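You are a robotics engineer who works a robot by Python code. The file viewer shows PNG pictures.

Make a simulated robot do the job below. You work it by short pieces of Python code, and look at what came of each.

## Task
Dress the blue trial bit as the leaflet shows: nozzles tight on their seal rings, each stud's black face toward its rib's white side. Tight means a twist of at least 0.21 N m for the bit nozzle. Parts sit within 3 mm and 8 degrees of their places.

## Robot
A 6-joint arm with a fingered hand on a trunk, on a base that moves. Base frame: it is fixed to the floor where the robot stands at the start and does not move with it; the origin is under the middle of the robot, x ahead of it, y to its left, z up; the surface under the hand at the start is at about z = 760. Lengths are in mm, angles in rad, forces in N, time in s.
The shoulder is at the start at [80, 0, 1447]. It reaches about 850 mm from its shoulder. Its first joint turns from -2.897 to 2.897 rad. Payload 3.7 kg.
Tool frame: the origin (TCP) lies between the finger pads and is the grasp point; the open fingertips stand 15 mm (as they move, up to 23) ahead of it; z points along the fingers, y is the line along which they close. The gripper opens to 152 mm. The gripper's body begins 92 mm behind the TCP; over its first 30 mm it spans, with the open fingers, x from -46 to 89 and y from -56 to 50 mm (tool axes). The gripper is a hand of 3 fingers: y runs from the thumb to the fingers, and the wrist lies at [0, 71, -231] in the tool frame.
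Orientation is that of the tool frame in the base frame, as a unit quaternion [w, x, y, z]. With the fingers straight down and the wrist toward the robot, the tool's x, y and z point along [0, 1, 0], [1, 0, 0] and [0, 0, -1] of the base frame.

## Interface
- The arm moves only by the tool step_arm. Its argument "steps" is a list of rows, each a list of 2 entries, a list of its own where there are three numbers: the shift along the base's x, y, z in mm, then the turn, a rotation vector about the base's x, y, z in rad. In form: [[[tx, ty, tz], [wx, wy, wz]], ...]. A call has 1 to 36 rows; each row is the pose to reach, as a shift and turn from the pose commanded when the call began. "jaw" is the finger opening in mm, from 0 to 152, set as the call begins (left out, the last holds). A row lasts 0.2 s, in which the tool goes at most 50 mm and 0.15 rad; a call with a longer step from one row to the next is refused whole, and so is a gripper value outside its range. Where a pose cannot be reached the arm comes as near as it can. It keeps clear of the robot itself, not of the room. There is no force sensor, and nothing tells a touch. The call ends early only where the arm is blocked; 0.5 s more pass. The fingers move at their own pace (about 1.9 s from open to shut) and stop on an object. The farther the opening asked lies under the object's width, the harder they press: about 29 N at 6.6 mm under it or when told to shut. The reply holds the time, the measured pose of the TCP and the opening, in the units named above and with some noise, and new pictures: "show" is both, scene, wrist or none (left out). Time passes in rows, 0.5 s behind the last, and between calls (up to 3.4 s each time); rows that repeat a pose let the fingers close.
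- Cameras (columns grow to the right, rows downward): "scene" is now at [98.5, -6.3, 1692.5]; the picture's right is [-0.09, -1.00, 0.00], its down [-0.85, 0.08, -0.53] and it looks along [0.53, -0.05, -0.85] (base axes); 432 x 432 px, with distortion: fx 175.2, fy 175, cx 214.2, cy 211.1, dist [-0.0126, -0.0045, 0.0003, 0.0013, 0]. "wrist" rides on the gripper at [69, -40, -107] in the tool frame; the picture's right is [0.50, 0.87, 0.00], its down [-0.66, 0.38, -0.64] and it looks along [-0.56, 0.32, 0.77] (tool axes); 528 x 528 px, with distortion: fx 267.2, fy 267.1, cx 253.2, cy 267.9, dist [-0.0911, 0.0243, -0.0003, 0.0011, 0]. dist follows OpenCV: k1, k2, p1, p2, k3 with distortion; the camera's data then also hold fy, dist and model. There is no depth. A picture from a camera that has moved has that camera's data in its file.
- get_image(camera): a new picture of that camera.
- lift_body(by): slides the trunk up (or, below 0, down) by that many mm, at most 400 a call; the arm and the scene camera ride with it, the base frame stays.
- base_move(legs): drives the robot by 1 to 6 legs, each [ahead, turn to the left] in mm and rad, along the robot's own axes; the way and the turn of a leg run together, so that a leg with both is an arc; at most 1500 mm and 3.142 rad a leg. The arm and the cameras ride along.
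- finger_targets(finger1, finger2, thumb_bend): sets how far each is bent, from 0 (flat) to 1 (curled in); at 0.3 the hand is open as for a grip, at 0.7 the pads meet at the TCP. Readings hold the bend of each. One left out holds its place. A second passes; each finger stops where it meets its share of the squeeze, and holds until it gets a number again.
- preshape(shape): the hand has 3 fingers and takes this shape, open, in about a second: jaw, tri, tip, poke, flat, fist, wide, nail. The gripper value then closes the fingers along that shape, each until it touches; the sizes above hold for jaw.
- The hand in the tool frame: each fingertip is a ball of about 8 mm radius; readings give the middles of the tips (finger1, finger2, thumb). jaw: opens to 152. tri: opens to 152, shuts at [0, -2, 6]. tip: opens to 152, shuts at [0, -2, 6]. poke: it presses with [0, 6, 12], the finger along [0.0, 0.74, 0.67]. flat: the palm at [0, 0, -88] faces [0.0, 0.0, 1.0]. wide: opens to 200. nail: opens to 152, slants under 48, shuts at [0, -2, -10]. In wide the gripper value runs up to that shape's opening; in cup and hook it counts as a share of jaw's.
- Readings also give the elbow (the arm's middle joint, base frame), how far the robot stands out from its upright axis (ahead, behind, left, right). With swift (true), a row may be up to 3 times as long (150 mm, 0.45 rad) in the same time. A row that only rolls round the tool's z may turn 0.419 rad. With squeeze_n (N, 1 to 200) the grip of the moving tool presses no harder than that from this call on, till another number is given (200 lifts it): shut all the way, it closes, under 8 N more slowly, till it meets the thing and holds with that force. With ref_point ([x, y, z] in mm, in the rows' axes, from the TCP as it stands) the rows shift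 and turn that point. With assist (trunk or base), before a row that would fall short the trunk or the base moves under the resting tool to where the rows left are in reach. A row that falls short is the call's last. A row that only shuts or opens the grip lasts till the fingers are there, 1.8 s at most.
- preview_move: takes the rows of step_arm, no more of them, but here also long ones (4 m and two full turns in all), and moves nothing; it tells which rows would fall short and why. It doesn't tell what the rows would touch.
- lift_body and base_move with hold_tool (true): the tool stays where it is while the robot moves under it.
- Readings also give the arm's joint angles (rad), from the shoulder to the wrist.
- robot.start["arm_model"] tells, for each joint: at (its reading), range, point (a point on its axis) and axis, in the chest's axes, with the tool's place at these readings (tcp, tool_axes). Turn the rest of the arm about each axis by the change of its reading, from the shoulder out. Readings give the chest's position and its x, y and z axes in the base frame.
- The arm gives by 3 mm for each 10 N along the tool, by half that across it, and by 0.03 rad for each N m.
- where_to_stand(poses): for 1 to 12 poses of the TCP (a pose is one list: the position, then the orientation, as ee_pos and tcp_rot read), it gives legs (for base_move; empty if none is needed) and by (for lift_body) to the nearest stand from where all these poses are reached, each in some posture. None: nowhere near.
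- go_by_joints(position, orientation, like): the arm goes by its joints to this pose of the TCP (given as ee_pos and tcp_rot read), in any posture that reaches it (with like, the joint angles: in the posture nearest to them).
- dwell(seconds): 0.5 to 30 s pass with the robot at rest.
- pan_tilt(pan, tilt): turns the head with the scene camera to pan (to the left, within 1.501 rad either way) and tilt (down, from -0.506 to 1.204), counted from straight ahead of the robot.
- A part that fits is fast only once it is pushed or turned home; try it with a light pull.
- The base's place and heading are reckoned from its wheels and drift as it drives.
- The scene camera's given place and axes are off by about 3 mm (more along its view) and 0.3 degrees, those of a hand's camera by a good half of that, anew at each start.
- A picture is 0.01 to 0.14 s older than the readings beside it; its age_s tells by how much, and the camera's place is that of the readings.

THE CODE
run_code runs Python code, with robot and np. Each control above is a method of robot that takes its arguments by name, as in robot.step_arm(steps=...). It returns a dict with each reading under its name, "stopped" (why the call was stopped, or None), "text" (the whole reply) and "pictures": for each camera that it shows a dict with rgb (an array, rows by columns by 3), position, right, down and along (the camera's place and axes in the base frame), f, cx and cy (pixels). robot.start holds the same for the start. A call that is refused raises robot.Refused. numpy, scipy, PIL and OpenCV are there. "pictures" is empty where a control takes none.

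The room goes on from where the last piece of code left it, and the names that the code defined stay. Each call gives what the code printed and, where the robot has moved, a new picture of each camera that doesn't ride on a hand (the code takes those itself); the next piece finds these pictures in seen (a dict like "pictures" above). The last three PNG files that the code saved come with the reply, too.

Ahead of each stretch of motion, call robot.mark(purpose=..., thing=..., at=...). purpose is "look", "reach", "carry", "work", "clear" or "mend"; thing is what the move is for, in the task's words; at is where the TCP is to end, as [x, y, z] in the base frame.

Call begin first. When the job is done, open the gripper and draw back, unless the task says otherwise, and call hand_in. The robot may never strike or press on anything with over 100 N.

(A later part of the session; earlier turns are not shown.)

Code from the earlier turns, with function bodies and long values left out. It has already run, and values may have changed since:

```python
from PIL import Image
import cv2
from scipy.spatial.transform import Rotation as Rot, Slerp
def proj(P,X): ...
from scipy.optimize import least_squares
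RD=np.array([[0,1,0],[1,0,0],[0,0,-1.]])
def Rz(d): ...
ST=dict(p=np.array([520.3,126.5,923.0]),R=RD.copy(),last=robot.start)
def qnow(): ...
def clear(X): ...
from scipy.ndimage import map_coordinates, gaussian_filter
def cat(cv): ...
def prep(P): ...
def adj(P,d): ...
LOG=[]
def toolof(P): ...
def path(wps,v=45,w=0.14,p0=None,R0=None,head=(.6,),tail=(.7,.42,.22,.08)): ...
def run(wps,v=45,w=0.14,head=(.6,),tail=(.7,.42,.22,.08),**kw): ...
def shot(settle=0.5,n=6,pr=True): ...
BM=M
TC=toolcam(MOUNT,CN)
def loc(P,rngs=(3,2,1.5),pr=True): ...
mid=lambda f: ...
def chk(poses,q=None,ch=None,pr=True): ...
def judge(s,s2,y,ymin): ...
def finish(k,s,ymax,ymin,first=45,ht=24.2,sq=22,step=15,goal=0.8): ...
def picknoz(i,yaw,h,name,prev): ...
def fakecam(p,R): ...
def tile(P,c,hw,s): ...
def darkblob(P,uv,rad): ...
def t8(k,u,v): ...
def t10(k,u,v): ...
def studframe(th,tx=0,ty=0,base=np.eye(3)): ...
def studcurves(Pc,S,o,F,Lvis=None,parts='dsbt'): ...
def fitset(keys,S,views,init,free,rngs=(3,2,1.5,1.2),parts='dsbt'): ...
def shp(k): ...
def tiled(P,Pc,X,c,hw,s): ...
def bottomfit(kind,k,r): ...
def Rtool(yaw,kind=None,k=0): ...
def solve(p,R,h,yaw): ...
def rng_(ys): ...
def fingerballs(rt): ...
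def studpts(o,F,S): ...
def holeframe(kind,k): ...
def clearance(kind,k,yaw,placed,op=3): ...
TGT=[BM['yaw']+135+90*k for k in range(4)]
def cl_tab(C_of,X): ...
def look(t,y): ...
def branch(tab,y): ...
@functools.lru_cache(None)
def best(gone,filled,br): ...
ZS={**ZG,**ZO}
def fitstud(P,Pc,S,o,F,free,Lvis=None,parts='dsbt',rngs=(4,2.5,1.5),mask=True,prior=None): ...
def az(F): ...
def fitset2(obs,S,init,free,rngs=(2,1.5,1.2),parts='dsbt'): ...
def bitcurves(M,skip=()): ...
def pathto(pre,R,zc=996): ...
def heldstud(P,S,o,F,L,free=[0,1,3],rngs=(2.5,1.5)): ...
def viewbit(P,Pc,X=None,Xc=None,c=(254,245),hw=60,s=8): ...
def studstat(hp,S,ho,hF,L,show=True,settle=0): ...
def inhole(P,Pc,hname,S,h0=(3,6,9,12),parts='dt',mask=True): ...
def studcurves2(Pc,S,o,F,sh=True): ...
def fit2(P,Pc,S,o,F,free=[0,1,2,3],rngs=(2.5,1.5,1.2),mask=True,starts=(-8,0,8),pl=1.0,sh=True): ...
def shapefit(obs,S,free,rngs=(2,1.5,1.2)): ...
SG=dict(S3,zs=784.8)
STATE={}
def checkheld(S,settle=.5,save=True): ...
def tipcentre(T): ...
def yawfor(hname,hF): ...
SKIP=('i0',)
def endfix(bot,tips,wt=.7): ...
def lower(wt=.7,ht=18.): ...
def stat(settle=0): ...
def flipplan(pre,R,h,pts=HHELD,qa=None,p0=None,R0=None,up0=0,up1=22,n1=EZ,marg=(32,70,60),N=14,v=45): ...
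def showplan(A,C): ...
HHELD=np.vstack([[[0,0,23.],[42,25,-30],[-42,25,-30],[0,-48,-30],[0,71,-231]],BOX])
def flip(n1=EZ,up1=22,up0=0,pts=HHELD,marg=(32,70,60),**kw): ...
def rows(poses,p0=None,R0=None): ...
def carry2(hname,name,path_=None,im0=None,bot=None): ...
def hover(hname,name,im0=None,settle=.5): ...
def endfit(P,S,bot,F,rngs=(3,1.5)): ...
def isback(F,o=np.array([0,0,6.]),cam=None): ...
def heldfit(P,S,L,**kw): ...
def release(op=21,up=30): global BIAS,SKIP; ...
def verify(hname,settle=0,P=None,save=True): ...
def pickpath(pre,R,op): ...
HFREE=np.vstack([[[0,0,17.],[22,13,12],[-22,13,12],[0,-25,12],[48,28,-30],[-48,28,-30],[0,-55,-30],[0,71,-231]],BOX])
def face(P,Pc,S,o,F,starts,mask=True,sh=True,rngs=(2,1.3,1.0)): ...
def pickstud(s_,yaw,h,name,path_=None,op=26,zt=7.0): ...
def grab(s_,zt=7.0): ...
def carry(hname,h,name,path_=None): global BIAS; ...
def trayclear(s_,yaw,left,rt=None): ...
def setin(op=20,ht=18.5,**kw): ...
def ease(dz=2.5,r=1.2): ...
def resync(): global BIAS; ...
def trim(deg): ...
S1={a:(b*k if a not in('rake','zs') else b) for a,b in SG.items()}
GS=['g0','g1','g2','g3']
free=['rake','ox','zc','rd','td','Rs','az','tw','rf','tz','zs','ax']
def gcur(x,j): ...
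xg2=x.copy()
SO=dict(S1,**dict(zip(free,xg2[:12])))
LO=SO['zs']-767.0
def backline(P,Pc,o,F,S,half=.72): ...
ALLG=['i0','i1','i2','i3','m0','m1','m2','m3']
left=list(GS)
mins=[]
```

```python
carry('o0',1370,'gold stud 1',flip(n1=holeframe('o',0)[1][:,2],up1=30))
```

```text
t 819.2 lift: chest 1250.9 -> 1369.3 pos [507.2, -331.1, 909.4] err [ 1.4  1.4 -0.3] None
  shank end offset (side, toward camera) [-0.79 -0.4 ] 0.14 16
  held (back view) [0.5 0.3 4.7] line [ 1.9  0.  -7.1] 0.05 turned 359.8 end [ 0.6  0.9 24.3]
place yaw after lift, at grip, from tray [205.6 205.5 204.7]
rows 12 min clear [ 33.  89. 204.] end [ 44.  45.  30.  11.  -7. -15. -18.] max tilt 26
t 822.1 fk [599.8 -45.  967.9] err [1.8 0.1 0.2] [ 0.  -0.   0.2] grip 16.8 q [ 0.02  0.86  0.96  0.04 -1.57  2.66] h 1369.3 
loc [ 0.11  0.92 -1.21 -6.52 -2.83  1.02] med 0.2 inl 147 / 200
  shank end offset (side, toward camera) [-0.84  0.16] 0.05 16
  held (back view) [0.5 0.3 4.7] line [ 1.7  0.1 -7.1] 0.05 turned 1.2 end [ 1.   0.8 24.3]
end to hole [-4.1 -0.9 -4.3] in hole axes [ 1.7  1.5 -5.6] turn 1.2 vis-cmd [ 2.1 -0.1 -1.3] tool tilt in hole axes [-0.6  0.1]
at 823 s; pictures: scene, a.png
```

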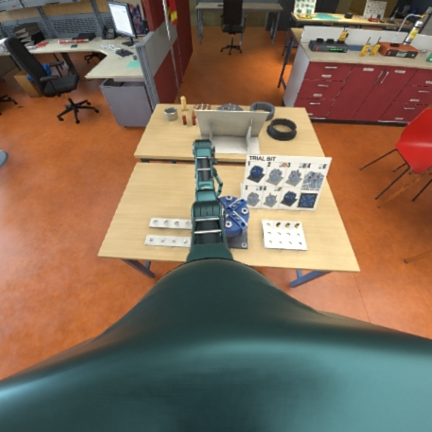

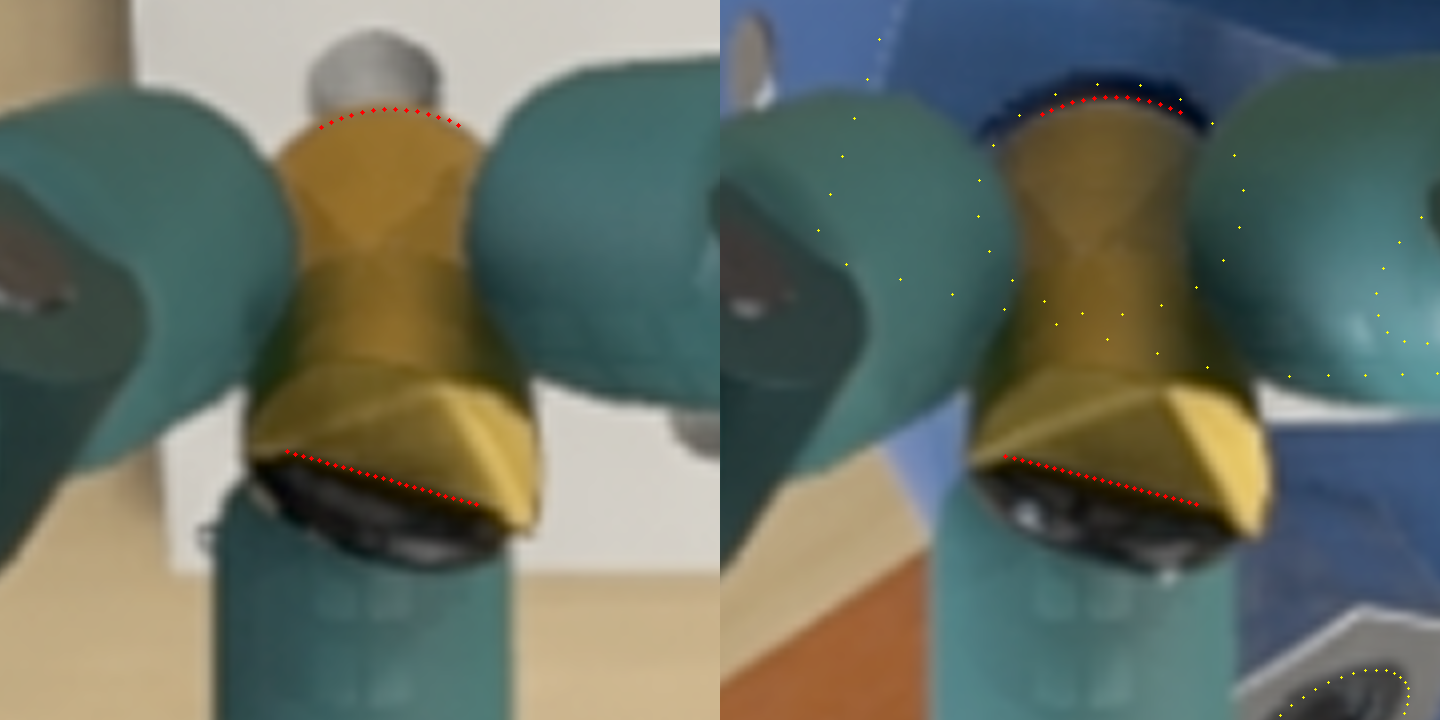

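```python
P=STATE['P']; Pc=adj(P,P['d'])
im=tile(P,(264,200),190,3)
for Q,col in((P,(255,0,255)),(Pc,(255,255,0))):
    for q in proj(Q,cat(bitcurves(BM,SKIP))[0]):
        if np.abs(q).max()<2000: cv2.circle(im,(int(round((q[0]-264+190)*3)),int(round((q[1]-200+190)*3))),1,col,-1)
Image.fromarray(im).save('a.png')
```

```text
at 823 s; pictures: a.png
```

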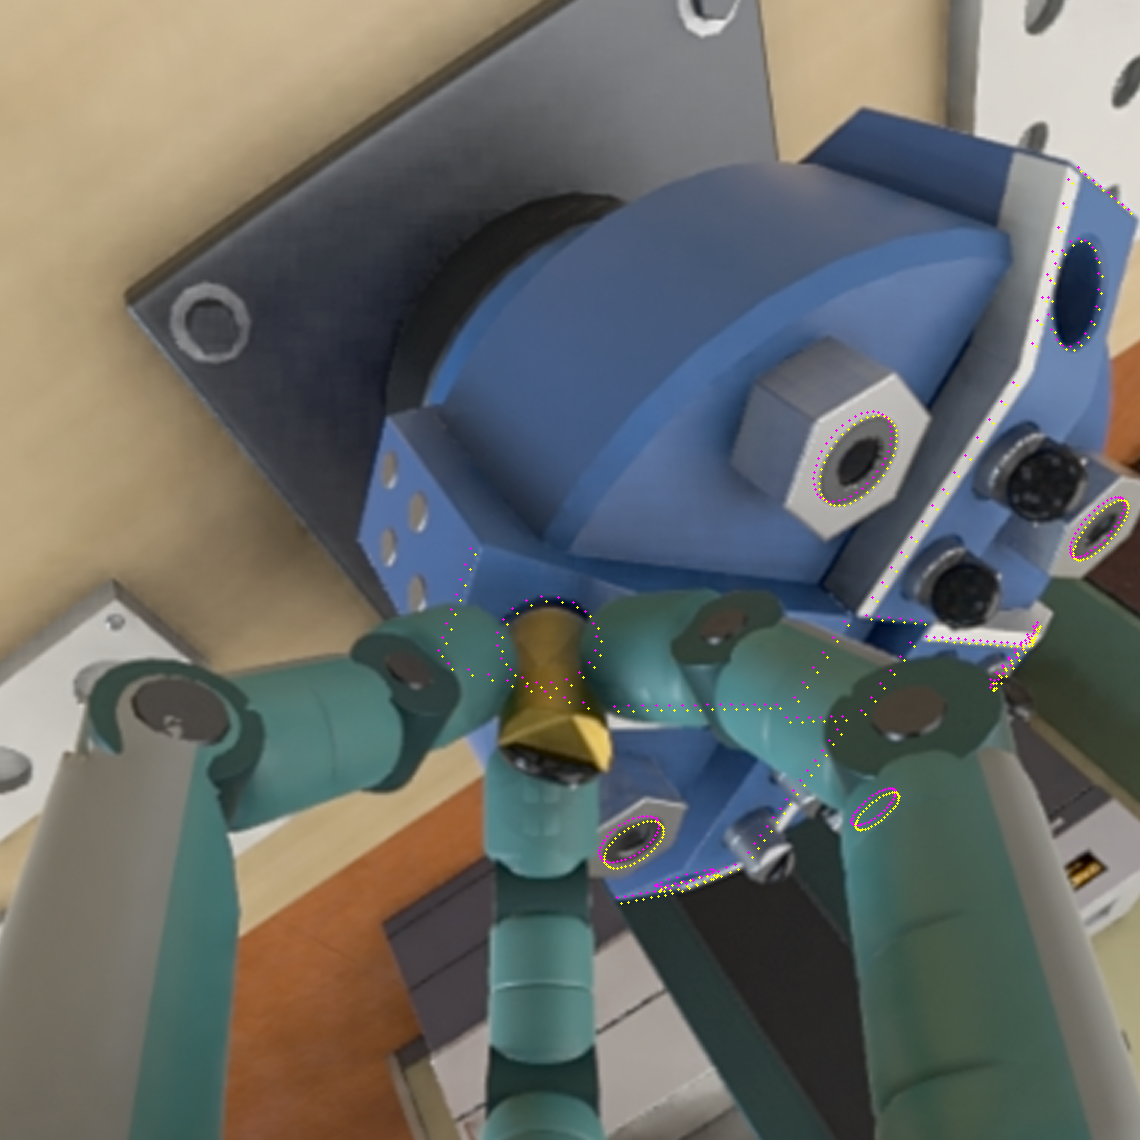

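```python
P['d']=P['d']*.6; STATE['bot']=STATE['bot']+[.1,.2,0]; STATE['turn']=.8
P,Pc=lower(ht=17.5)
```

```text
end [ 1.   1.  24.5] lat [-1.5  0.8  0.4] gap 5.9 total 12.9
t 824.7 fk [594.7 -46.2 958.4] err [2.9 1.4 1.9] [-0.  -0.2  0.3] grip 16.4 q [ 0.02  0.83  0.99  0.04 -1.56  2.65] h 1369.2 
tool-hole [ 1.4 -1.9 19.3] give [ 0.5 -0.7  1.8] stud in tool [0.5 0.3 4.7] shoulder over hole [ 0.6 -1.7 15. ] turn 1.1 0.049999999999997366 [ 1.8  0.  -7.1] grip 16.4
at 825 s; pictures: scene, a.png
```

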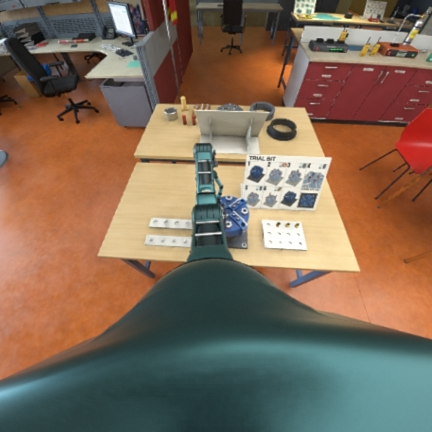

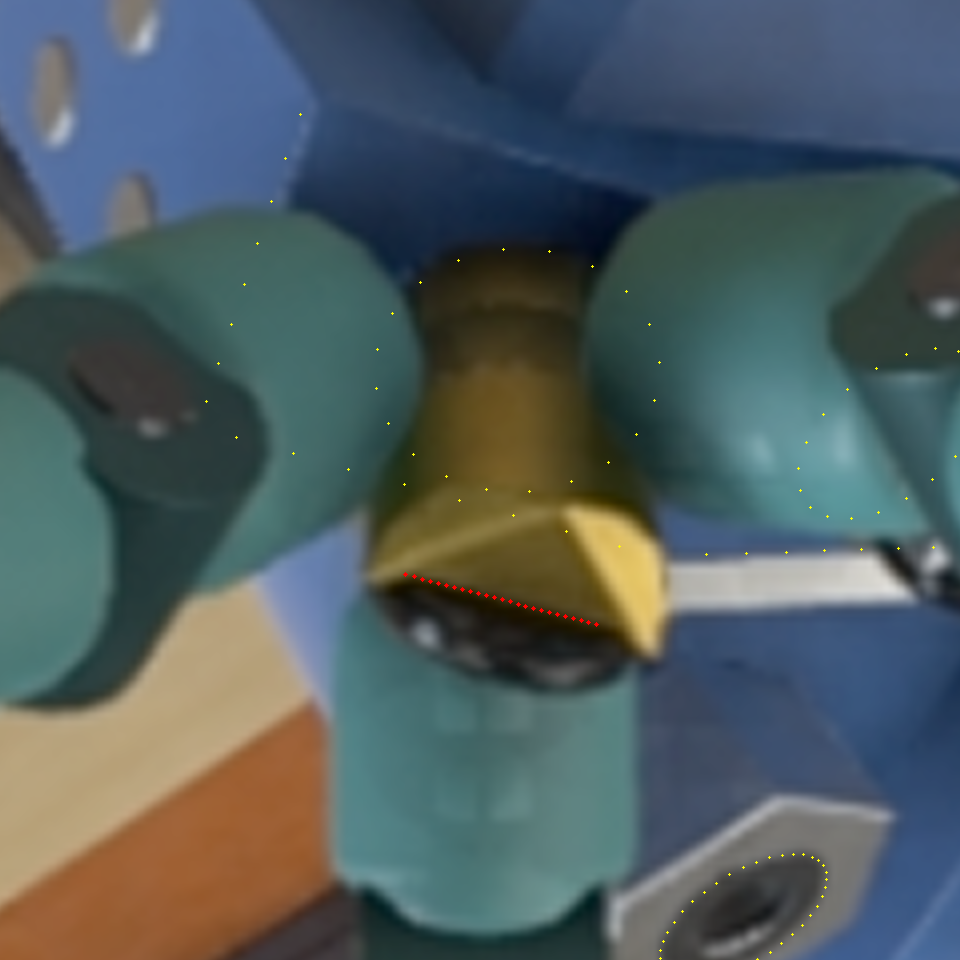

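```python
robot.mark(purpose='work',thing='gold stud 1',at=(holeframe('o',0)[0]+holeframe('o',0)[1][:,2]*17).round().tolist())
P,Pc=ease(2.5,r=1.0); print(P['tips'].tolist())
```

```text
t 826.2 fk [592.7 -47.9 956.6] err [1.8 0.4 2.3] [-0.1 -0.1  0.2] grip 16.2 q [ 0.02  0.83  0.99  0.04 -1.56  2.65] h 1369.3 
tool-hole [ 1.3 -1.3 16.8] give [ 0.3 -0.1  1.8] stud in tool [0.5 0.3 4.7] shoulder over hole [ 0.4 -1.1 12.8] turn 0.9 0.04999999999999675 [ 2.  -0.  -7.1] grip 16.2
[[13.4, 8.5, 5.1], [-12.4, 7.6, 5.8], [-0.6, -14.8, 5.5]]
at 826 s; pictures: scene, a.png
```

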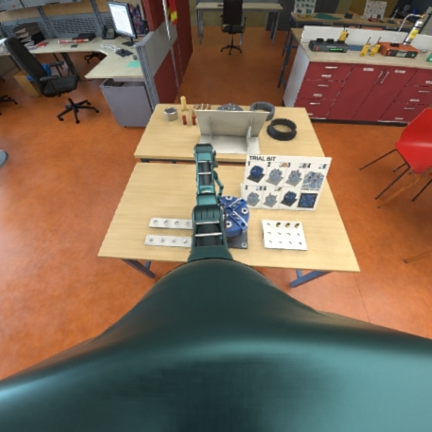

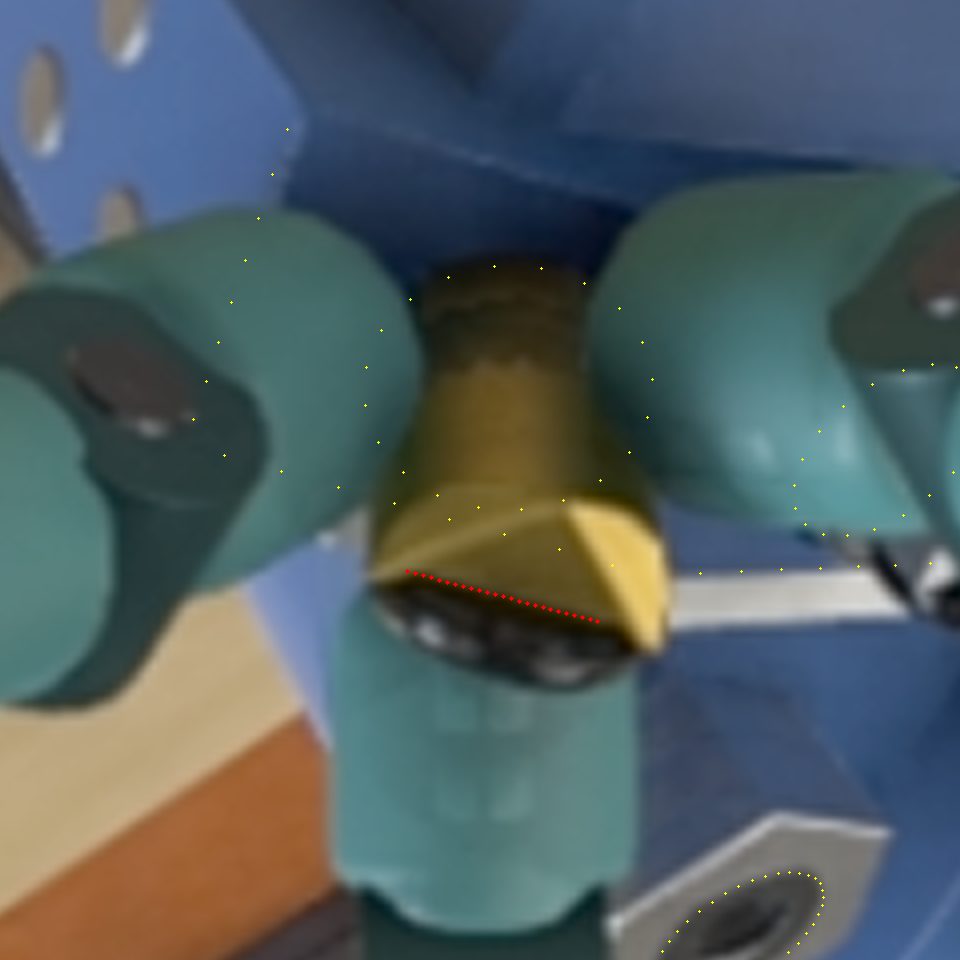

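```python
P,Pc=release(op=22)
```

```text
t 827.5 fk [593.  -47.4 956.4] err [2.1 0.9 2.1] [-0.1 -0.1  0.3] grip 25.7 q [ 0.02  0.83  0.99  0.04 -1.56  2.65] h 1369.3 
t 828.7 fk [603.6 -40.  982.5] err [1.9 0.5 1.3] [-0.1  0.   0.2] grip 26.0 q [ 0.01  0.89  0.96  0.04 -1.6   2.66] h 1369.3 
loc [ 0.37 -0.11 -0.22 -1.56 -2.84  0.07] med 0.21 inl 166 / 204
o0 back view: shoulder height 2.4 turn 1.7 resid 0.05
at 829 s; pictures: scene, a.png
```

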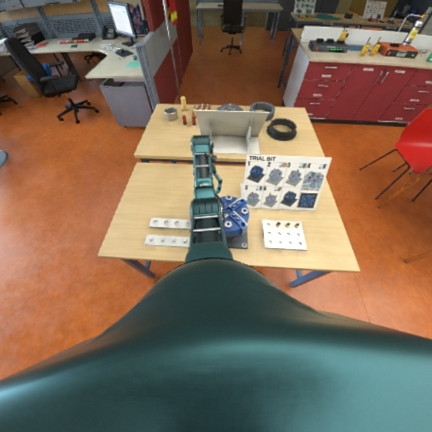

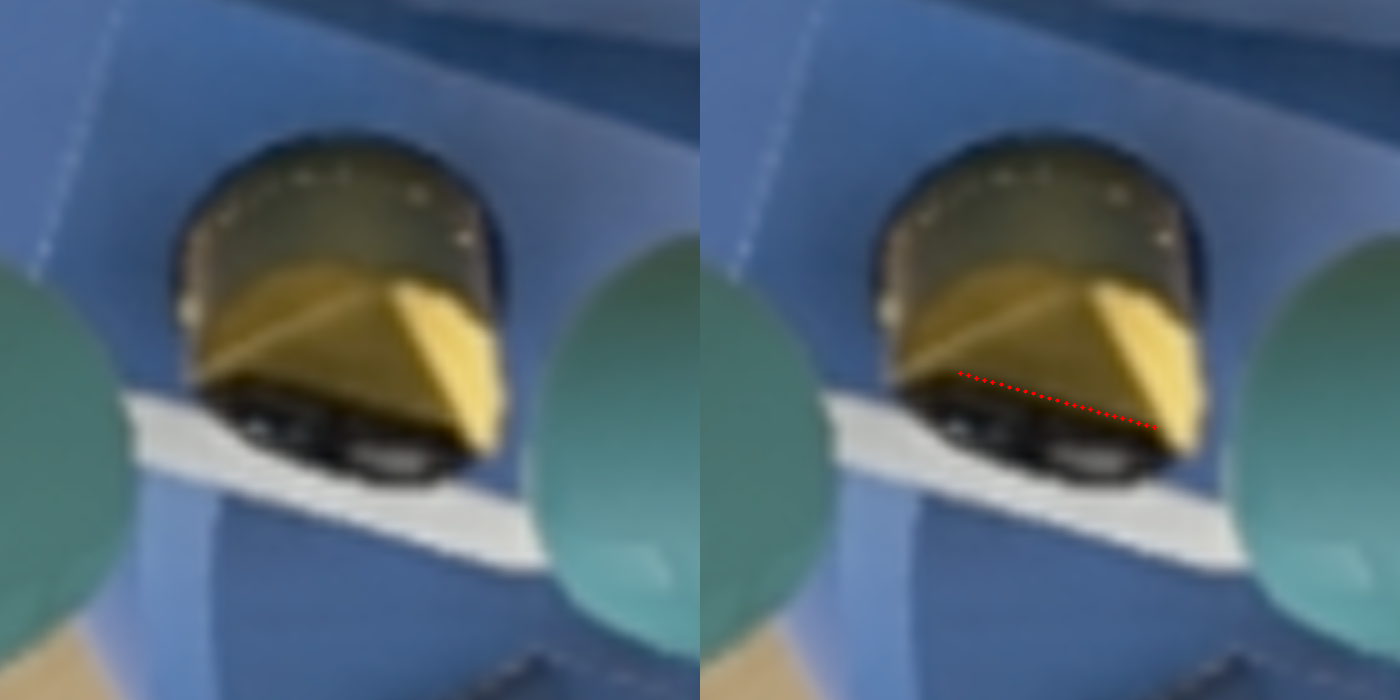

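```python
def verify(hname,settle=0,P=None,save=True):
    S=SO if hname[0]=='o' else SG; hp,HF_=holeframe(hname[0],int(hname[1])); n=HF_[:,2]
    if P is None: P=shot(settle,pr=False)
    Pc=loc(P,pr=save); best=None
    if isback(HF_,hp,Pc['position']):
        F,cl,e,X=backline(P,Pc,hp+n*4.5,HF_,S); vl=HF_.T@(cl-Pc['position']); cl_=HF_.T@(cl-hp); hh=cl_[2]+vl[2]*(-1.15-cl_[0])/vl[0]-11.8; f=HF_.T@F[:,0]
        print(hname,'back view: shoulder height %.1f turn %.1f resid %.2f'%(hh,np.degrees(np.arctan2(f[1],f[0])),e))
    else:
        for h in (2,4,6,9,12):
            r=fit2(P,Pc,S,hp+n*h,HF_,[0,1,2,3],starts=(-10,-5,0,5,10),pl=5.)
            if best is None or r[3]>best[3]: best=r
        o,F=best[:2]; f=HF_.T@F[:,0]; X=best[5]
        print(hname,'shoulder in hole axes',(HF_.T@(o-hp)).round(1),'turn %.1f'%np.degrees(np.arctan2(f[1],f[0])),'score',best[3],best[4],np.array(best[6]))
    c=proj(Pc,hp+n*8); STATE['im']=np.hstack([tile(P,c,35,10),tiled(P,Pc,X,c,35,10)])
    if save: Image.fromarray(STATE['im']).save('a.png')
    return P,Pc
def pickpath(pre,R,op):
    p=ST['p'].copy(); Rm=Slerp([0,1],Rot.from_matrix([ST['R'],R])); f=np.clip((-240-p[1])/(pre[1]-p[1]),.25,.8); zc=max(1008,pre[2]-10,p[2]+3)
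    W=[(np.r_[p[:2]+(pre-p)[:2]*.06-ST['R'][:2,2]*10,min(zc-2,1010)],Rm(.05).as_matrix()),(np.r_[p[:2]+(pre-p)[:2]*f,zc],Rm(f).as_matrix()),(pre,R)]
    A=path(W); e,m,q=chk(A,pr=False); C=np.array([clear(a+HFREE@b.T).min(0) for a,b in A]); print('ik',round(e,1),round(m,2),'clear',C[:,0].round(),C[:,1].min().round())
    if e>1 or m<.02 or C[2:,0].min()<18 or C[:,1].min()<50:
        return flip(up0=10,up1=0,pts=HFREE,marg=(28,70,60),jaw=op)(pre,R)
    run(W,jaw=op)
verify('o0',P=P,save=False); resync()
pickstud('g3',174,1170,'gold stud 2',zt=5.3)
```

```text
o0 back view: shoulder height 4.3 turn 1.9 resid 0.05
ik 0.0 0.28 clear [ 19.  27.  29.  30.  34.  46.  74. 110. 145. 180. 207. 223. 232. 235.] 127.0
t 831.9 fk [ 484.6 -482.3 1027.5] err [ 0.3 -0.4  1.9] [-0.1 -0.  -0. ] grip 30.9 q [ 0.96  1.07  0.72  0.52 -1.32  2.28] h 1369.3 
t 834.9 lift: chest 1369.3 -> 1171.1 pos [484.5, -481.1, 827.2] err [0.2 0.8 1. ] None
stud [ 484.9 -482.2  786.6] face 195.5 (tray fit 195.8) 49.8 front move [  0.7  -0.1 -34.4]
t 837.2 fk [ 486.1 -481.4  791. ] err [ 1.1  0.6 -0.8] [-0.   0.1 -0. ] grip 30.9 q [ 0.95  1.07  0.56  0.55 -1.19  2.2 ] h 1171.1 
left [-0.6  0.2  0.9] face 187.9 21.0 tips [[20.0, 10.8, 6.0], [-19.9, 10.9, 6.1], [0.1, -23.2, 6.2]]
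t 838.5 fk [ 486.3 -481.7  791.6] err [ 1.3  0.4 -0.2] [-0.1  0.  -0. ] grip 15.3 q [ 0.95  1.07  0.57  0.55 -1.19  2.2 ] h 1171.1 
held [0.5 1.7 5. ] face 198.8 25.1 tips [[13.7, 7.8, 6.2], [-12.5, 8.3, 6.0], [0.0, -14.8, 4.4]] grip 15.3
at 839 s; pictures: scene, a.png
```

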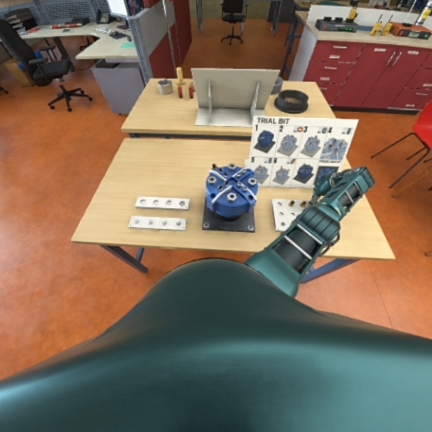

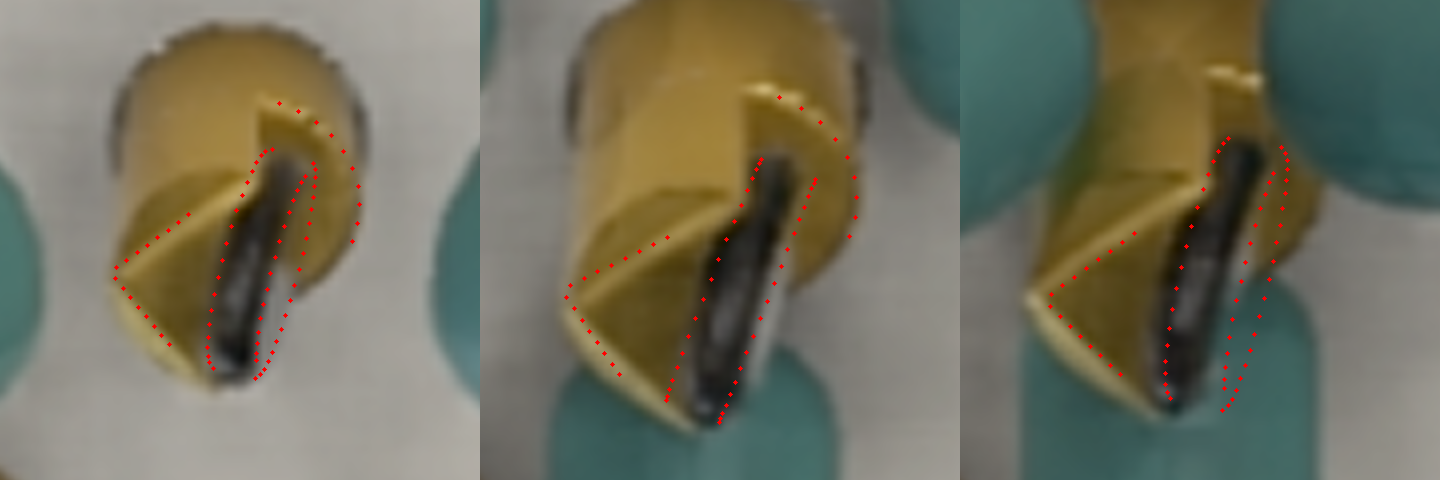

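```python
def multifit(P,Pc,S,o,F,free=[0,1,3],mask=False,sh=False,d=1.0,starts=(-4,0,4),pl=.2):
    res=[]
    for dx,dy in((0,0),(d,0),(-d,0),(0,d),(0,-d),(d,d),(-d,-d),(d,-d),(-d,d)):
        res.append(fit2(P,Pc,S,o+F@np.array([dx,dy,0]),F,free,rngs=(2,1.4,1.0),starts=starts,pl=pl,mask=mask,sh=sh))
    res.sort(key=lambda r:-r[3]); print('   top fits',[(r[3],round(float((az(F.T@r[1])+180)%360-180),1)) for r in res[:5]]); return res[0]
P=LOG[-1]; tp,tR=toolof(P); r=multifit(P,TC,SO,np.array([0,.5,5.]),STATE['rel0'],sh=True); print(r[0],az(tR@r[1]))
P1=LOG[-2] if LOG[-2]['tips'][0,0]>17 else LOG[-3]; r1=multifit(P1,P1,SO,np.r_[ZS['g3'][:2]+[.7,0],SO['zs']],Rz(195.8),sh=True,mask=True); print(r1[0],az(r1[1]))
Image.fromarray(np.hstack([tiled(P1,P1,r1[5],proj(P1,r1[0]+[0,0,5]),30,10),tiled(P,TC,r[5],proj(TC,r[0]-[0,0,5]),30,10)])).save('a.png')
```

```text
top fits [(np.float64(34.6), 0.3), (np.float64(34.5), 0.4), (np.float64(34.1), 0.8), (np.float64(33.5), 0.5), (np.float64(29.8), 1.3)]
[0.776 0.436 5.001] 196.1017742382475
   top fits [(np.float64(34.2), -0.4), (np.float64(32.9), -0.3), (np.float64(32.6), -0.4), (np.float64(29.4), 1.1), (np.float64(29.3), 1.2)]
[ 484.57  -481.869  786.604] 195.4234995175726
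at 839 s; pictures: a.png
```

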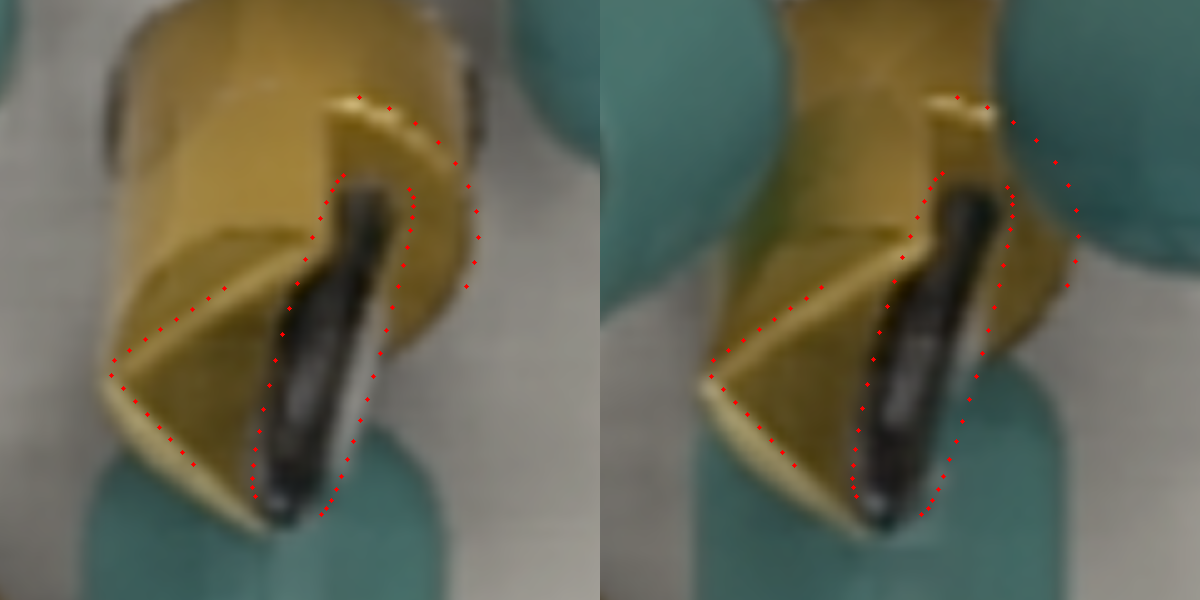

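```python
STATE['ho']=r[0]; STATE['hF']=r[1]
heldfit_prev=heldfit
def heldfit(P,S,L,**kw):
    if S is not SO or isback(STATE['hF']): return heldfit_prev(P,S,L,**kw)
    r=multifit(P,TC,S,STATE['ho'],STATE['hF'],sh=True,d=.8,starts=(-3,3)); o,F=r[:2]; bot,X2=endfit(P,S,o-F[:,2]*L,F)
    print('  held',o.round(1),'end',bot.round(1),'score',r[3]); STATE.update(ho=o,hF=F); return o,F,bot,np.vstack([r[5],X2])
def stat(settle=0):
    hname=STATE['hname']; S=shp(STATE['s']); hp,HF_=holeframe(hname[0],int(hname[1])); n=HF_[:,2]
    P=shot(settle,pr=False); Pc=loc(P,pr=False); tp,tR=toolof(Pc)
    if isback(STATE['hF']): o=STATE['ho']; F,cl,sc_,X=backline(P,TC,o,STATE['hF'],S); m=cl.round(1)
    else: o,F,x,sc_,m,X,al=multifit(P,TC,S,STATE['ho'],STATE['hF'],sh=True,d=.8,starts=(-3,3))
    w=tp+tR@o; v=w-Pc['position']; v/=np.linalg.norm(v); wl=HF_.T@(w-hp); vl=HF_.T@v; t=(-wl[:2]@vl[:2])/(vl[:2]@vl[:2]); c=wl+vl*t; f=HF_.T@tR@F[:,0]
    print('tool-hole',(HF_.T@(tp-hp)).round(1),'give',(HF_.T@(tp-ST['p']-STATE['free'])).round(1),'stud in tool',o.round(1),'shoulder over hole',c.round(1),'turn %.1f'%np.degrees(np.arctan2(f[1],f[0])),np.round(sc_,2),m,'grip',ST['last']['grip_width'])
    Image.fromarray(viewbit(P,Pc,X,TC)).save('a.png'); STATE.update(P2=P,tool=HF_.T@(tp-hp),sh=c,turn2=np.degrees(np.arctan2(f[1],f[0])))
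    return P,Pc
carry('o1',1360,'gold stud 2',flip(n1=holeframe('o',1)[1][:,2],up1=30))
```

```text
t 841.2 lift: chest 1171.1 -> 1359.4 pos [485.7, -481.3, 981.1] err [0.7 0.8 0.3] None
   top fits [(np.float64(31.3), -1.6), (np.float64(31.1), -0.9), (np.float64(31.0), -0.5), (np.float64(30.1), -2.3), (np.float64(29.9), 0.3)]
  shank end offset (side, toward camera) [ 0.19 -0.92] 0.09 16
  held [0.7 0.4 5. ] end [ 0.1  0.6 24.6] score 31.3
place yaw after lift, at grip, from tray [195.3 193.7 194. ]
rows 16 min clear [ 30. 149. 191.] end [ 40.  36.  23.  10.  -7. -14. -16.] max tilt 29
t 844.9 fk [453.2 -22.1 968.5] err [ 0.3 -0.1 -0.7] [-0.1  0.3 -0. ] grip 15.3 q [-0.17 -0.01  2.3  -0.24 -1.38  2.83] h 1358.9 
loc [ 1.33 -0.37 -0.01  8.45 10.37 -0.95] med 0.19 inl 168 / 201
   top fits [(np.float64(32.2), -1.9), (np.float64(31.5), -0.5), (np.float64(31.5), -0.3), (np.float64(31.4), 0.3), (np.float64(31.3), 0.5)]
  shank end offset (side, toward camera) [ 0.09 -0.73] 0.07 16
  held [ 0.7 -0.2  5. ] end [ 0.2  0.  24.6] score 32.2
end to hole [ 1.8 -3.1 -6.8] in hole axes [ 0.4  0.2 -7.6] turn -1.8 vis-cmd [0.3 0.7 0.4] tool tilt in hole axes [ 0.3 -0.8]
at 845 s; pictures: scene, a.png
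```

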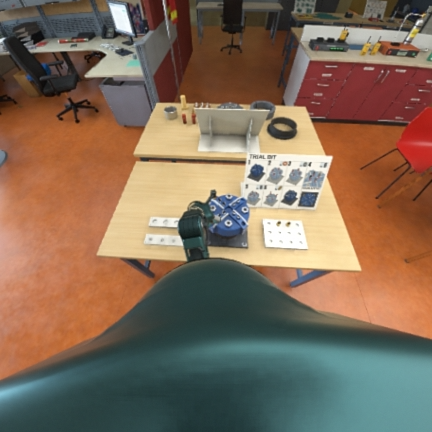

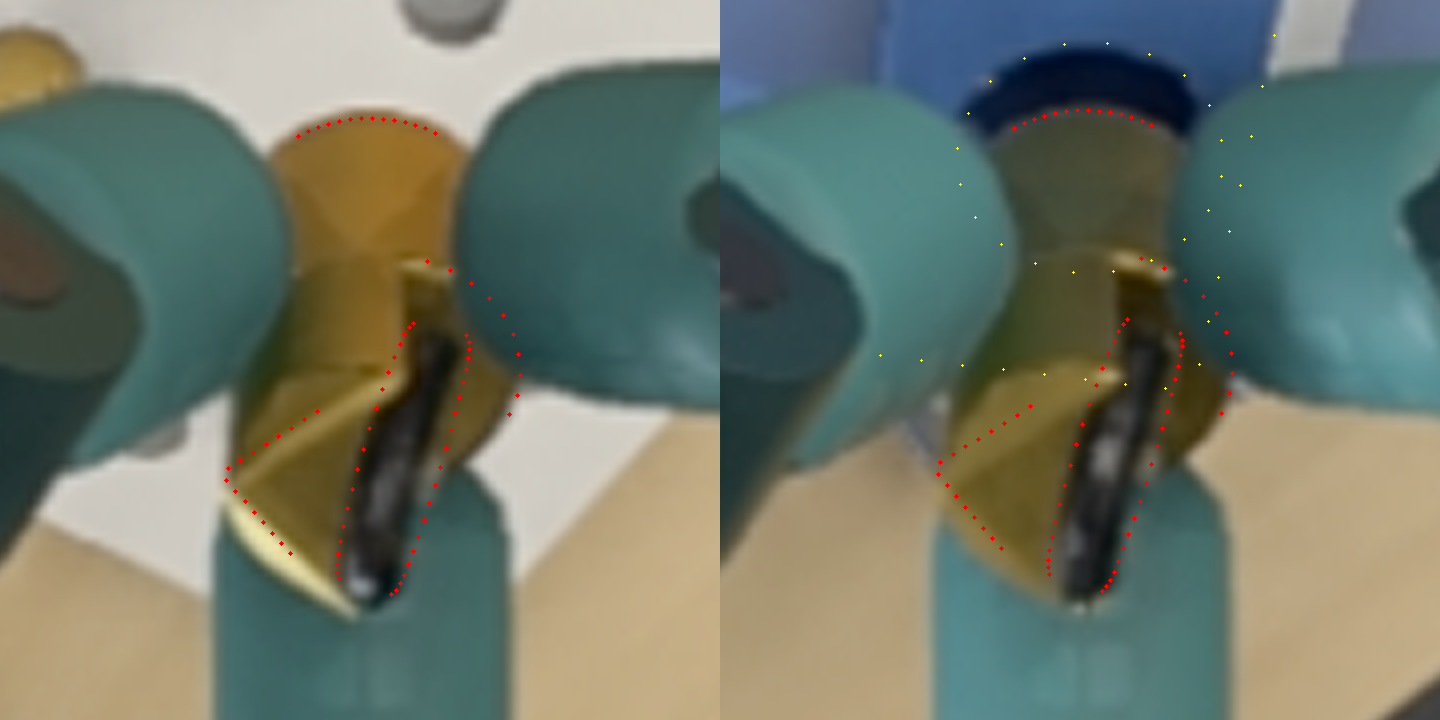

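```python
def setin(op=22,ht=17.,**kw):
    P,Pc=lower(ht=ht,**kw)
    ok=STATE['tool'][2]<ht+1.4 and STATE['sh'][2]<14.2 and abs(STATE['turn2'])<3.5
    print('entered' if ok else 'NOT SURE')
    if ok: return release(op=op)
    return P,Pc
STATE['turn']=-.8
P,Pc=setin()
```

```text
end [-0.   0.2 25.1] lat [ 0.  -0.6  0.2] gap 7.2 total 15.3
t 847.6 fk [457.3 -26.7 956. ] err [0.5 1.4 0.2] [ 0.  -0.1 -0. ] grip 15.4 q [-0.15 -0.03  2.26 -0.22 -1.31  2.83] h 1358.9 
   top fits [(np.float64(32.9), 2.2), (np.float64(32.9), 2.2), (np.float64(32.6), -0.3), (np.float64(32.3), -0.6), (np.float64(31.9), -0.7)]
tool-hole [-0.9  0.4 17.8] give [-0.6 -0.   0.8] stud in tool [ 1. -0.  5.] shoulder over hole [-0.3 -0.1 10.9] turn 0.2 32.9 44 grip 15.4
entered
t 848.8 fk [457.4 -27.1 956.1] err [0.5 1.  0.3] [-0.1 -0.1  0. ] grip 25.0 q [-0.15 -0.03  2.26 -0.22 -1.31  2.82] h 1358.9 
t 850.0 fk [450.3 -17.  982.1] err [ 1.2  0.3 -0.6] [-0.1 -0.1 -0. ] grip 24.9 q [-0.19  0.01  2.34 -0.26 -1.43  2.83] h 1358.9 
loc [ 1.64 -0.69  0.24  7.93  8.47 -1.07] med 0.15 inl 173 / 201
o1 shoulder in hole axes [-0.2 -0.   4.6] turn -0.2 score 43.5 56 [-0.2  0.7 -1.  -1.  -0.6]
at 850 s; pictures: scene, a.png
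```

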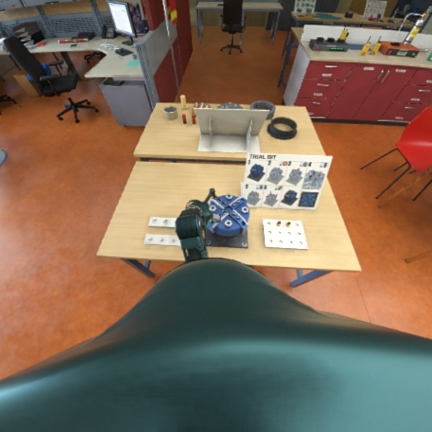

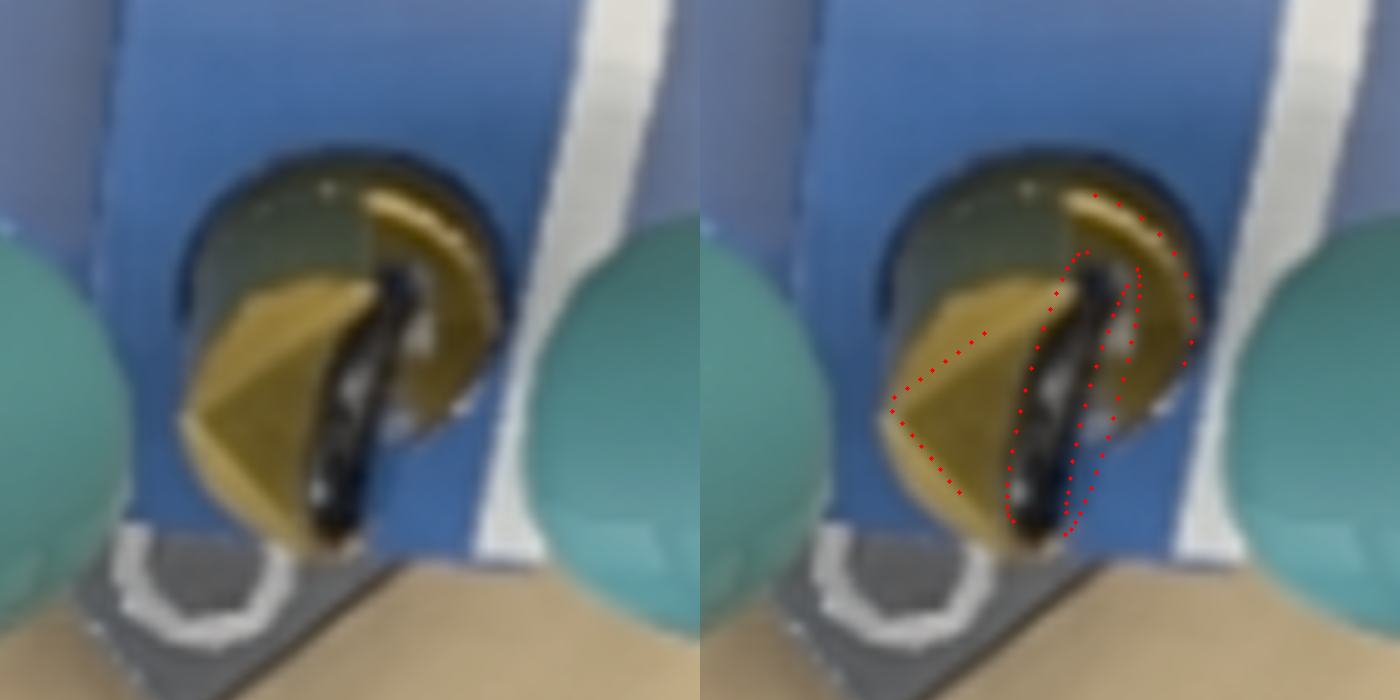

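```python
resync(); pickstud('g1',233,1175,'gold stud 3',zt=5.5)
```

```text
ik 0.0 0.07 clear [ 18.  21.  23.  24.  25.  33.  57.  93. 119. 133. 140. 143.] 175.0
t 852.8 fk [ 500.9 -384.2 1010.8] err [ 0.9 -0.6  0.7] [ 0.2  0.2 -0.2] grip 28.8 q [ 0.86  1.08  0.68  0.71 -1.85  1.53] h 1358.9 
t 855.4 lift: chest 1358.9 -> 1176.5 pos [501.2, -382.3, 827.1] err [1.2 1.3 0.9] None
stud [ 500.3 -382.9  786.6] face 170.7 (tray fit 170.0) 60 back move [ -0.4   1.9 -35.3]
t 857.5 fk [ 500.5 -382.8  792.4] err [ 0.8 -1.2  1.5] [ 0.1  0.1 -0.2] grip 28.8 q [ 0.86  1.06  0.57  0.69 -1.75  1.45] h 1176.5 
left [ 0.2  0.5 -0.3] face 169.5 60 tips [[19.3, 10.5, 6.5], [-19.3, 11.2, 5.6], [0.0, -23.5, 5.6]]
t 858.5 fk [ 500.3 -382.7  792.3] err [ 0.7 -1.   1.4] [ 0.   0.1 -0.1] grip 13.4 q [ 0.86  1.06  0.57  0.69 -1.76  1.45] h 1176.5 
held [0.1 0.2 5.7] face 170.2 60 tips [[14.0, 7.5, 5.8], [-14.1, 8.2, 5.7], [0.6, -15.3, 5.4]] grip 13.4
at 859 s; pictures: scene, a.png
```

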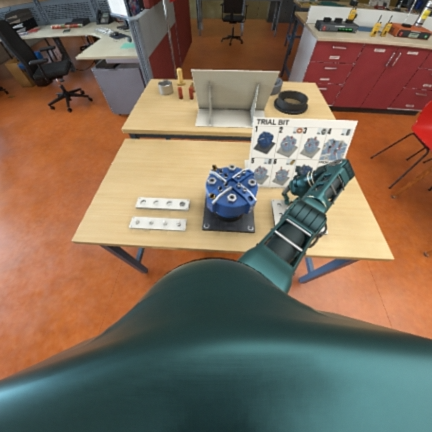

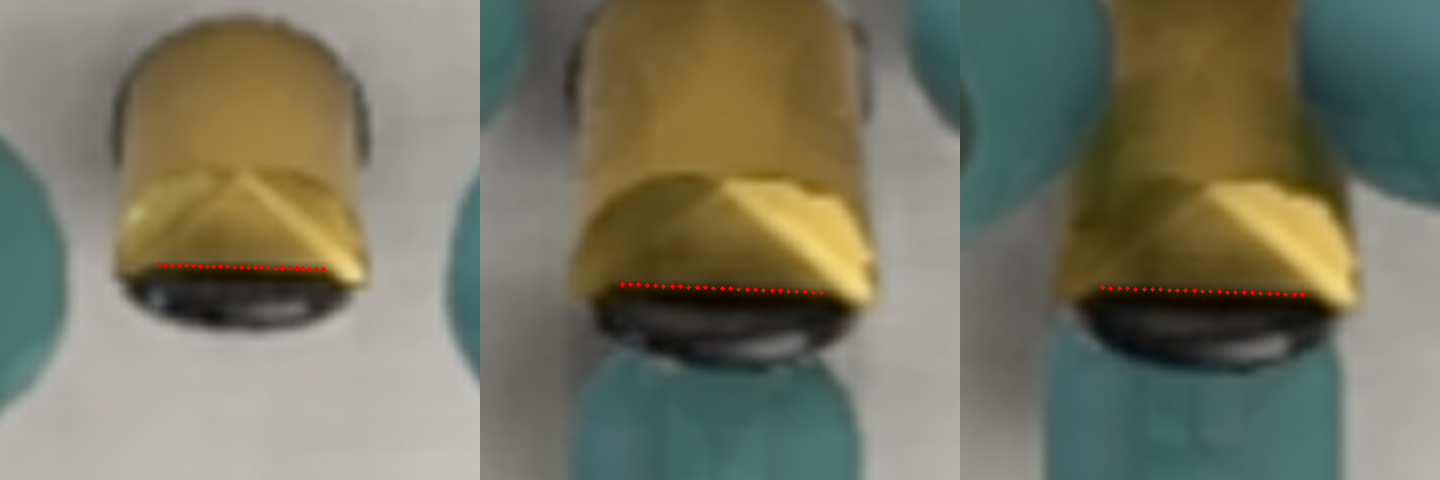

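```python
h=1285; hp,HF_=holeframe('o',3); nn=HF_[:,2]; yaw=yawfor('o3',STATE['hF']); R=Rtool(yaw,'o',3); pre=hp+nn*7-R@np.array([0,0,25])
for h in(1285,1295):
    W,A,Q,C=flipplan(pre,R,h,pts=HHELD,p0=ST['p']+[0,0,h-ST['last']['chest position'][2]],n1=nn,up1=30)
    print(h,yaw,len(A),chk(A,q=qnow(),ch=np.array([0,-1,h]),pr=False))
    if h==1285: print(Q.round(2)); showplan(A,C)
```

```text
1285 98.51275165798654 33 (np.float64(2.971985815202099e-12), np.float64(0.11917506957221713), array([ 0.363,  1.134,  0.69 , -0.361, -1.825, -2.246]))
[[ 0.86  1.05  0.59  0.69 -1.76  1.45]
 [ 0.82  1.06  0.58  0.63 -1.8   1.21]
 [ 0.79  1.07  0.56  0.56 -1.83  0.97]
 [ 0.77  1.08  0.55  0.49 -1.85  0.72]
 [ 0.75  1.09  0.54  0.41 -1.87  0.48]
 [ 0.73  1.1   0.54  0.34 -1.88  0.23]
 [ 0.71  1.11  0.53  0.26 -1.89 -0.02]
 [ 0.7   1.13  0.53  0.18 -1.89 -0.26]
 [ 0.68  1.14  0.53  0.11 -1.88 -0.51]
 [ 0.66  1.16  0.54  0.03 -1.86 -0.75]
 [ 0.64  1.18  0.54 -0.04 -1.85 -1.  ]
 [ 0.61  1.19  0.55 -0.12 -1.83 -1.25]
 [ 0.57  1.21  0.56 -0.19 -1.81 -1.49]
 [ 0.52  1.23  0.56 -0.25 -1.79 -1.74]
 [ 0.45  1.24  0.56 -0.31 -1.79 -1.99]
 [ 0.38  1.24  0.55 -0.36 -1.79 -2.25]]
[ 505. -382.  899.] tilt 2 [ 92. 118. 101.]
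[ 514. -382.  900.] tilt 6 [ 89. 117. 102.]
[ 524. -383.  900.] tilt 9 [ 88. 117. 103.]
[ 533. -382.  901.] tilt 12 [ 89. 119. 104.]
[ 542. -381.  903.] tilt 15 [ 91. 112. 106.]
[ 551. -380.  904.] tilt 18 [ 95. 105. 108.]
[ 560. -378.  907.] tilt 21 [ 98.  98. 110.]
[ 568. -375.  909.] tilt 23 [ 86.  92. 113.]
[ 575. -372.  912.] tilt 25 [ 74.  87. 116.]
[ 583. -369.  916.] tilt 27 [ 65.  82. 120.]
[ 589. -364.  919.] tilt 29 [ 57.  79. 124.]
[ 595. -360.  924.] tilt 31 [ 51.  76. 129.]
[ 600. -354.  928.] tilt 32 [ 47.  74. 134.]
[ 604. -348.  933.] tilt 33 [ 46.  74. 139.]
[ 608. -342.  938.] tilt 34 [ 46.  74. 144.]
[ 611. -335.  943.] tilt 35 [ 49.  75. 149.]
[ 613. -328.  949.] tilt 35 [ 53.  78. 155.]
[ 614. -321.  954.] tilt 35 [ 59.  81. 160.]
[ 615. -313.  960.] tilt 34 [ 66.  84. 166.]
[ 615. -305.  965.] tilt 33 [ 75.  89. 171.]
[ 615. -296.  970.] tilt 32 [ 77.  94. 176.]
[ 613. -287.  975.] tilt 31 [ 73.  99. 180.]
[ 612. -278.  980.] tilt 30 [ 70. 106. 185.]
[ 609. -269.  984.] tilt 28 [ 68. 109. 189.]
[ 606. -259.  988.] tilt 27 [ 59. 113. 192.]
[ 602. -248.  991.] tilt 25 [ 48. 117. 195.]
[ 598. -237.  993.] tilt 24 [ 35. 123. 197.]
[ 593. -225.  995.] tilt 24 [ 22. 126. 199.]
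[ 587. -212.  996.] tilt 25 [ 12. 121. 200.]
[ 583. -203.  996.] tilt 26 [ 11. 118. 201.]
[ 578. -195.  982.] tilt 26 [ -4. 115. 186.]
[ 576. -192.  973.] tilt 26 [-13. 113. 177.]
[ 575. -191.  969.] tilt 26 [-16. 112. 174.]
1295 98.51275165798654 33 (np.float64(1.5824381283502893e-11), np.float64(0.12842894372508096), array([ 0.363,  1.127,  0.667, -0.359, -1.798, -2.236]))
at 859 s; pictures: none, as the robot has not moved
```

```python
carry('o3',1292,'gold stud 3',flip(n1=nn,up1=30))
```

```text
t 860.6 lift: chest 1176.5 -> 1288.2 pos [499.4, -382.4, 906.2] err [-0.2 -0.7 -0.2] None
  shank end offset (side, toward camera) [-0.32 -0.46] 0.1 15
  held (back view) [-0.1  0.6  5.7] line [ 0.2  0.5 -6.1] 0.05 turned 1.3 end [-0.3  1.  25.3]
place yaw after lift, at grip, from tray [97.2 98.5 98.7]
rows 33 min clear [ 48.  76. 110.] end [ 35.  22.  11.  10.  -4. -13. -17.] max tilt 35
t 867.7 fk [ 575.8 -193.6  968.9] err [ 1.  -1.9 -0.1] [ 0.1 -0.1 -0.3] grip 14.7 q [ 0.37  1.14  0.66 -0.36 -1.81 -2.23] h 1288.1 
loc [ 0.27  0.21  1.18 -1.87 -1.84  0.62] med 0.21 inl 163 / 203
  shank end offset (side, toward camera) [-0.36 -0.35] 0.09 16
  held (back view) [0.  0.6 5.7] line [ 0.4  0.4 -6.1] 0.05 turned 359.5 end [-0.   0.9 25.3]
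end to hole [-3.  4. -7.] in hole axes [-0.1  1.4 -8.5] turn -0.5 vis-cmd [ 1.5 -2.   1.1] tool tilt in hole axes [ 0.2 -0.2]
at 868 s; pictures: scene, a.png
```

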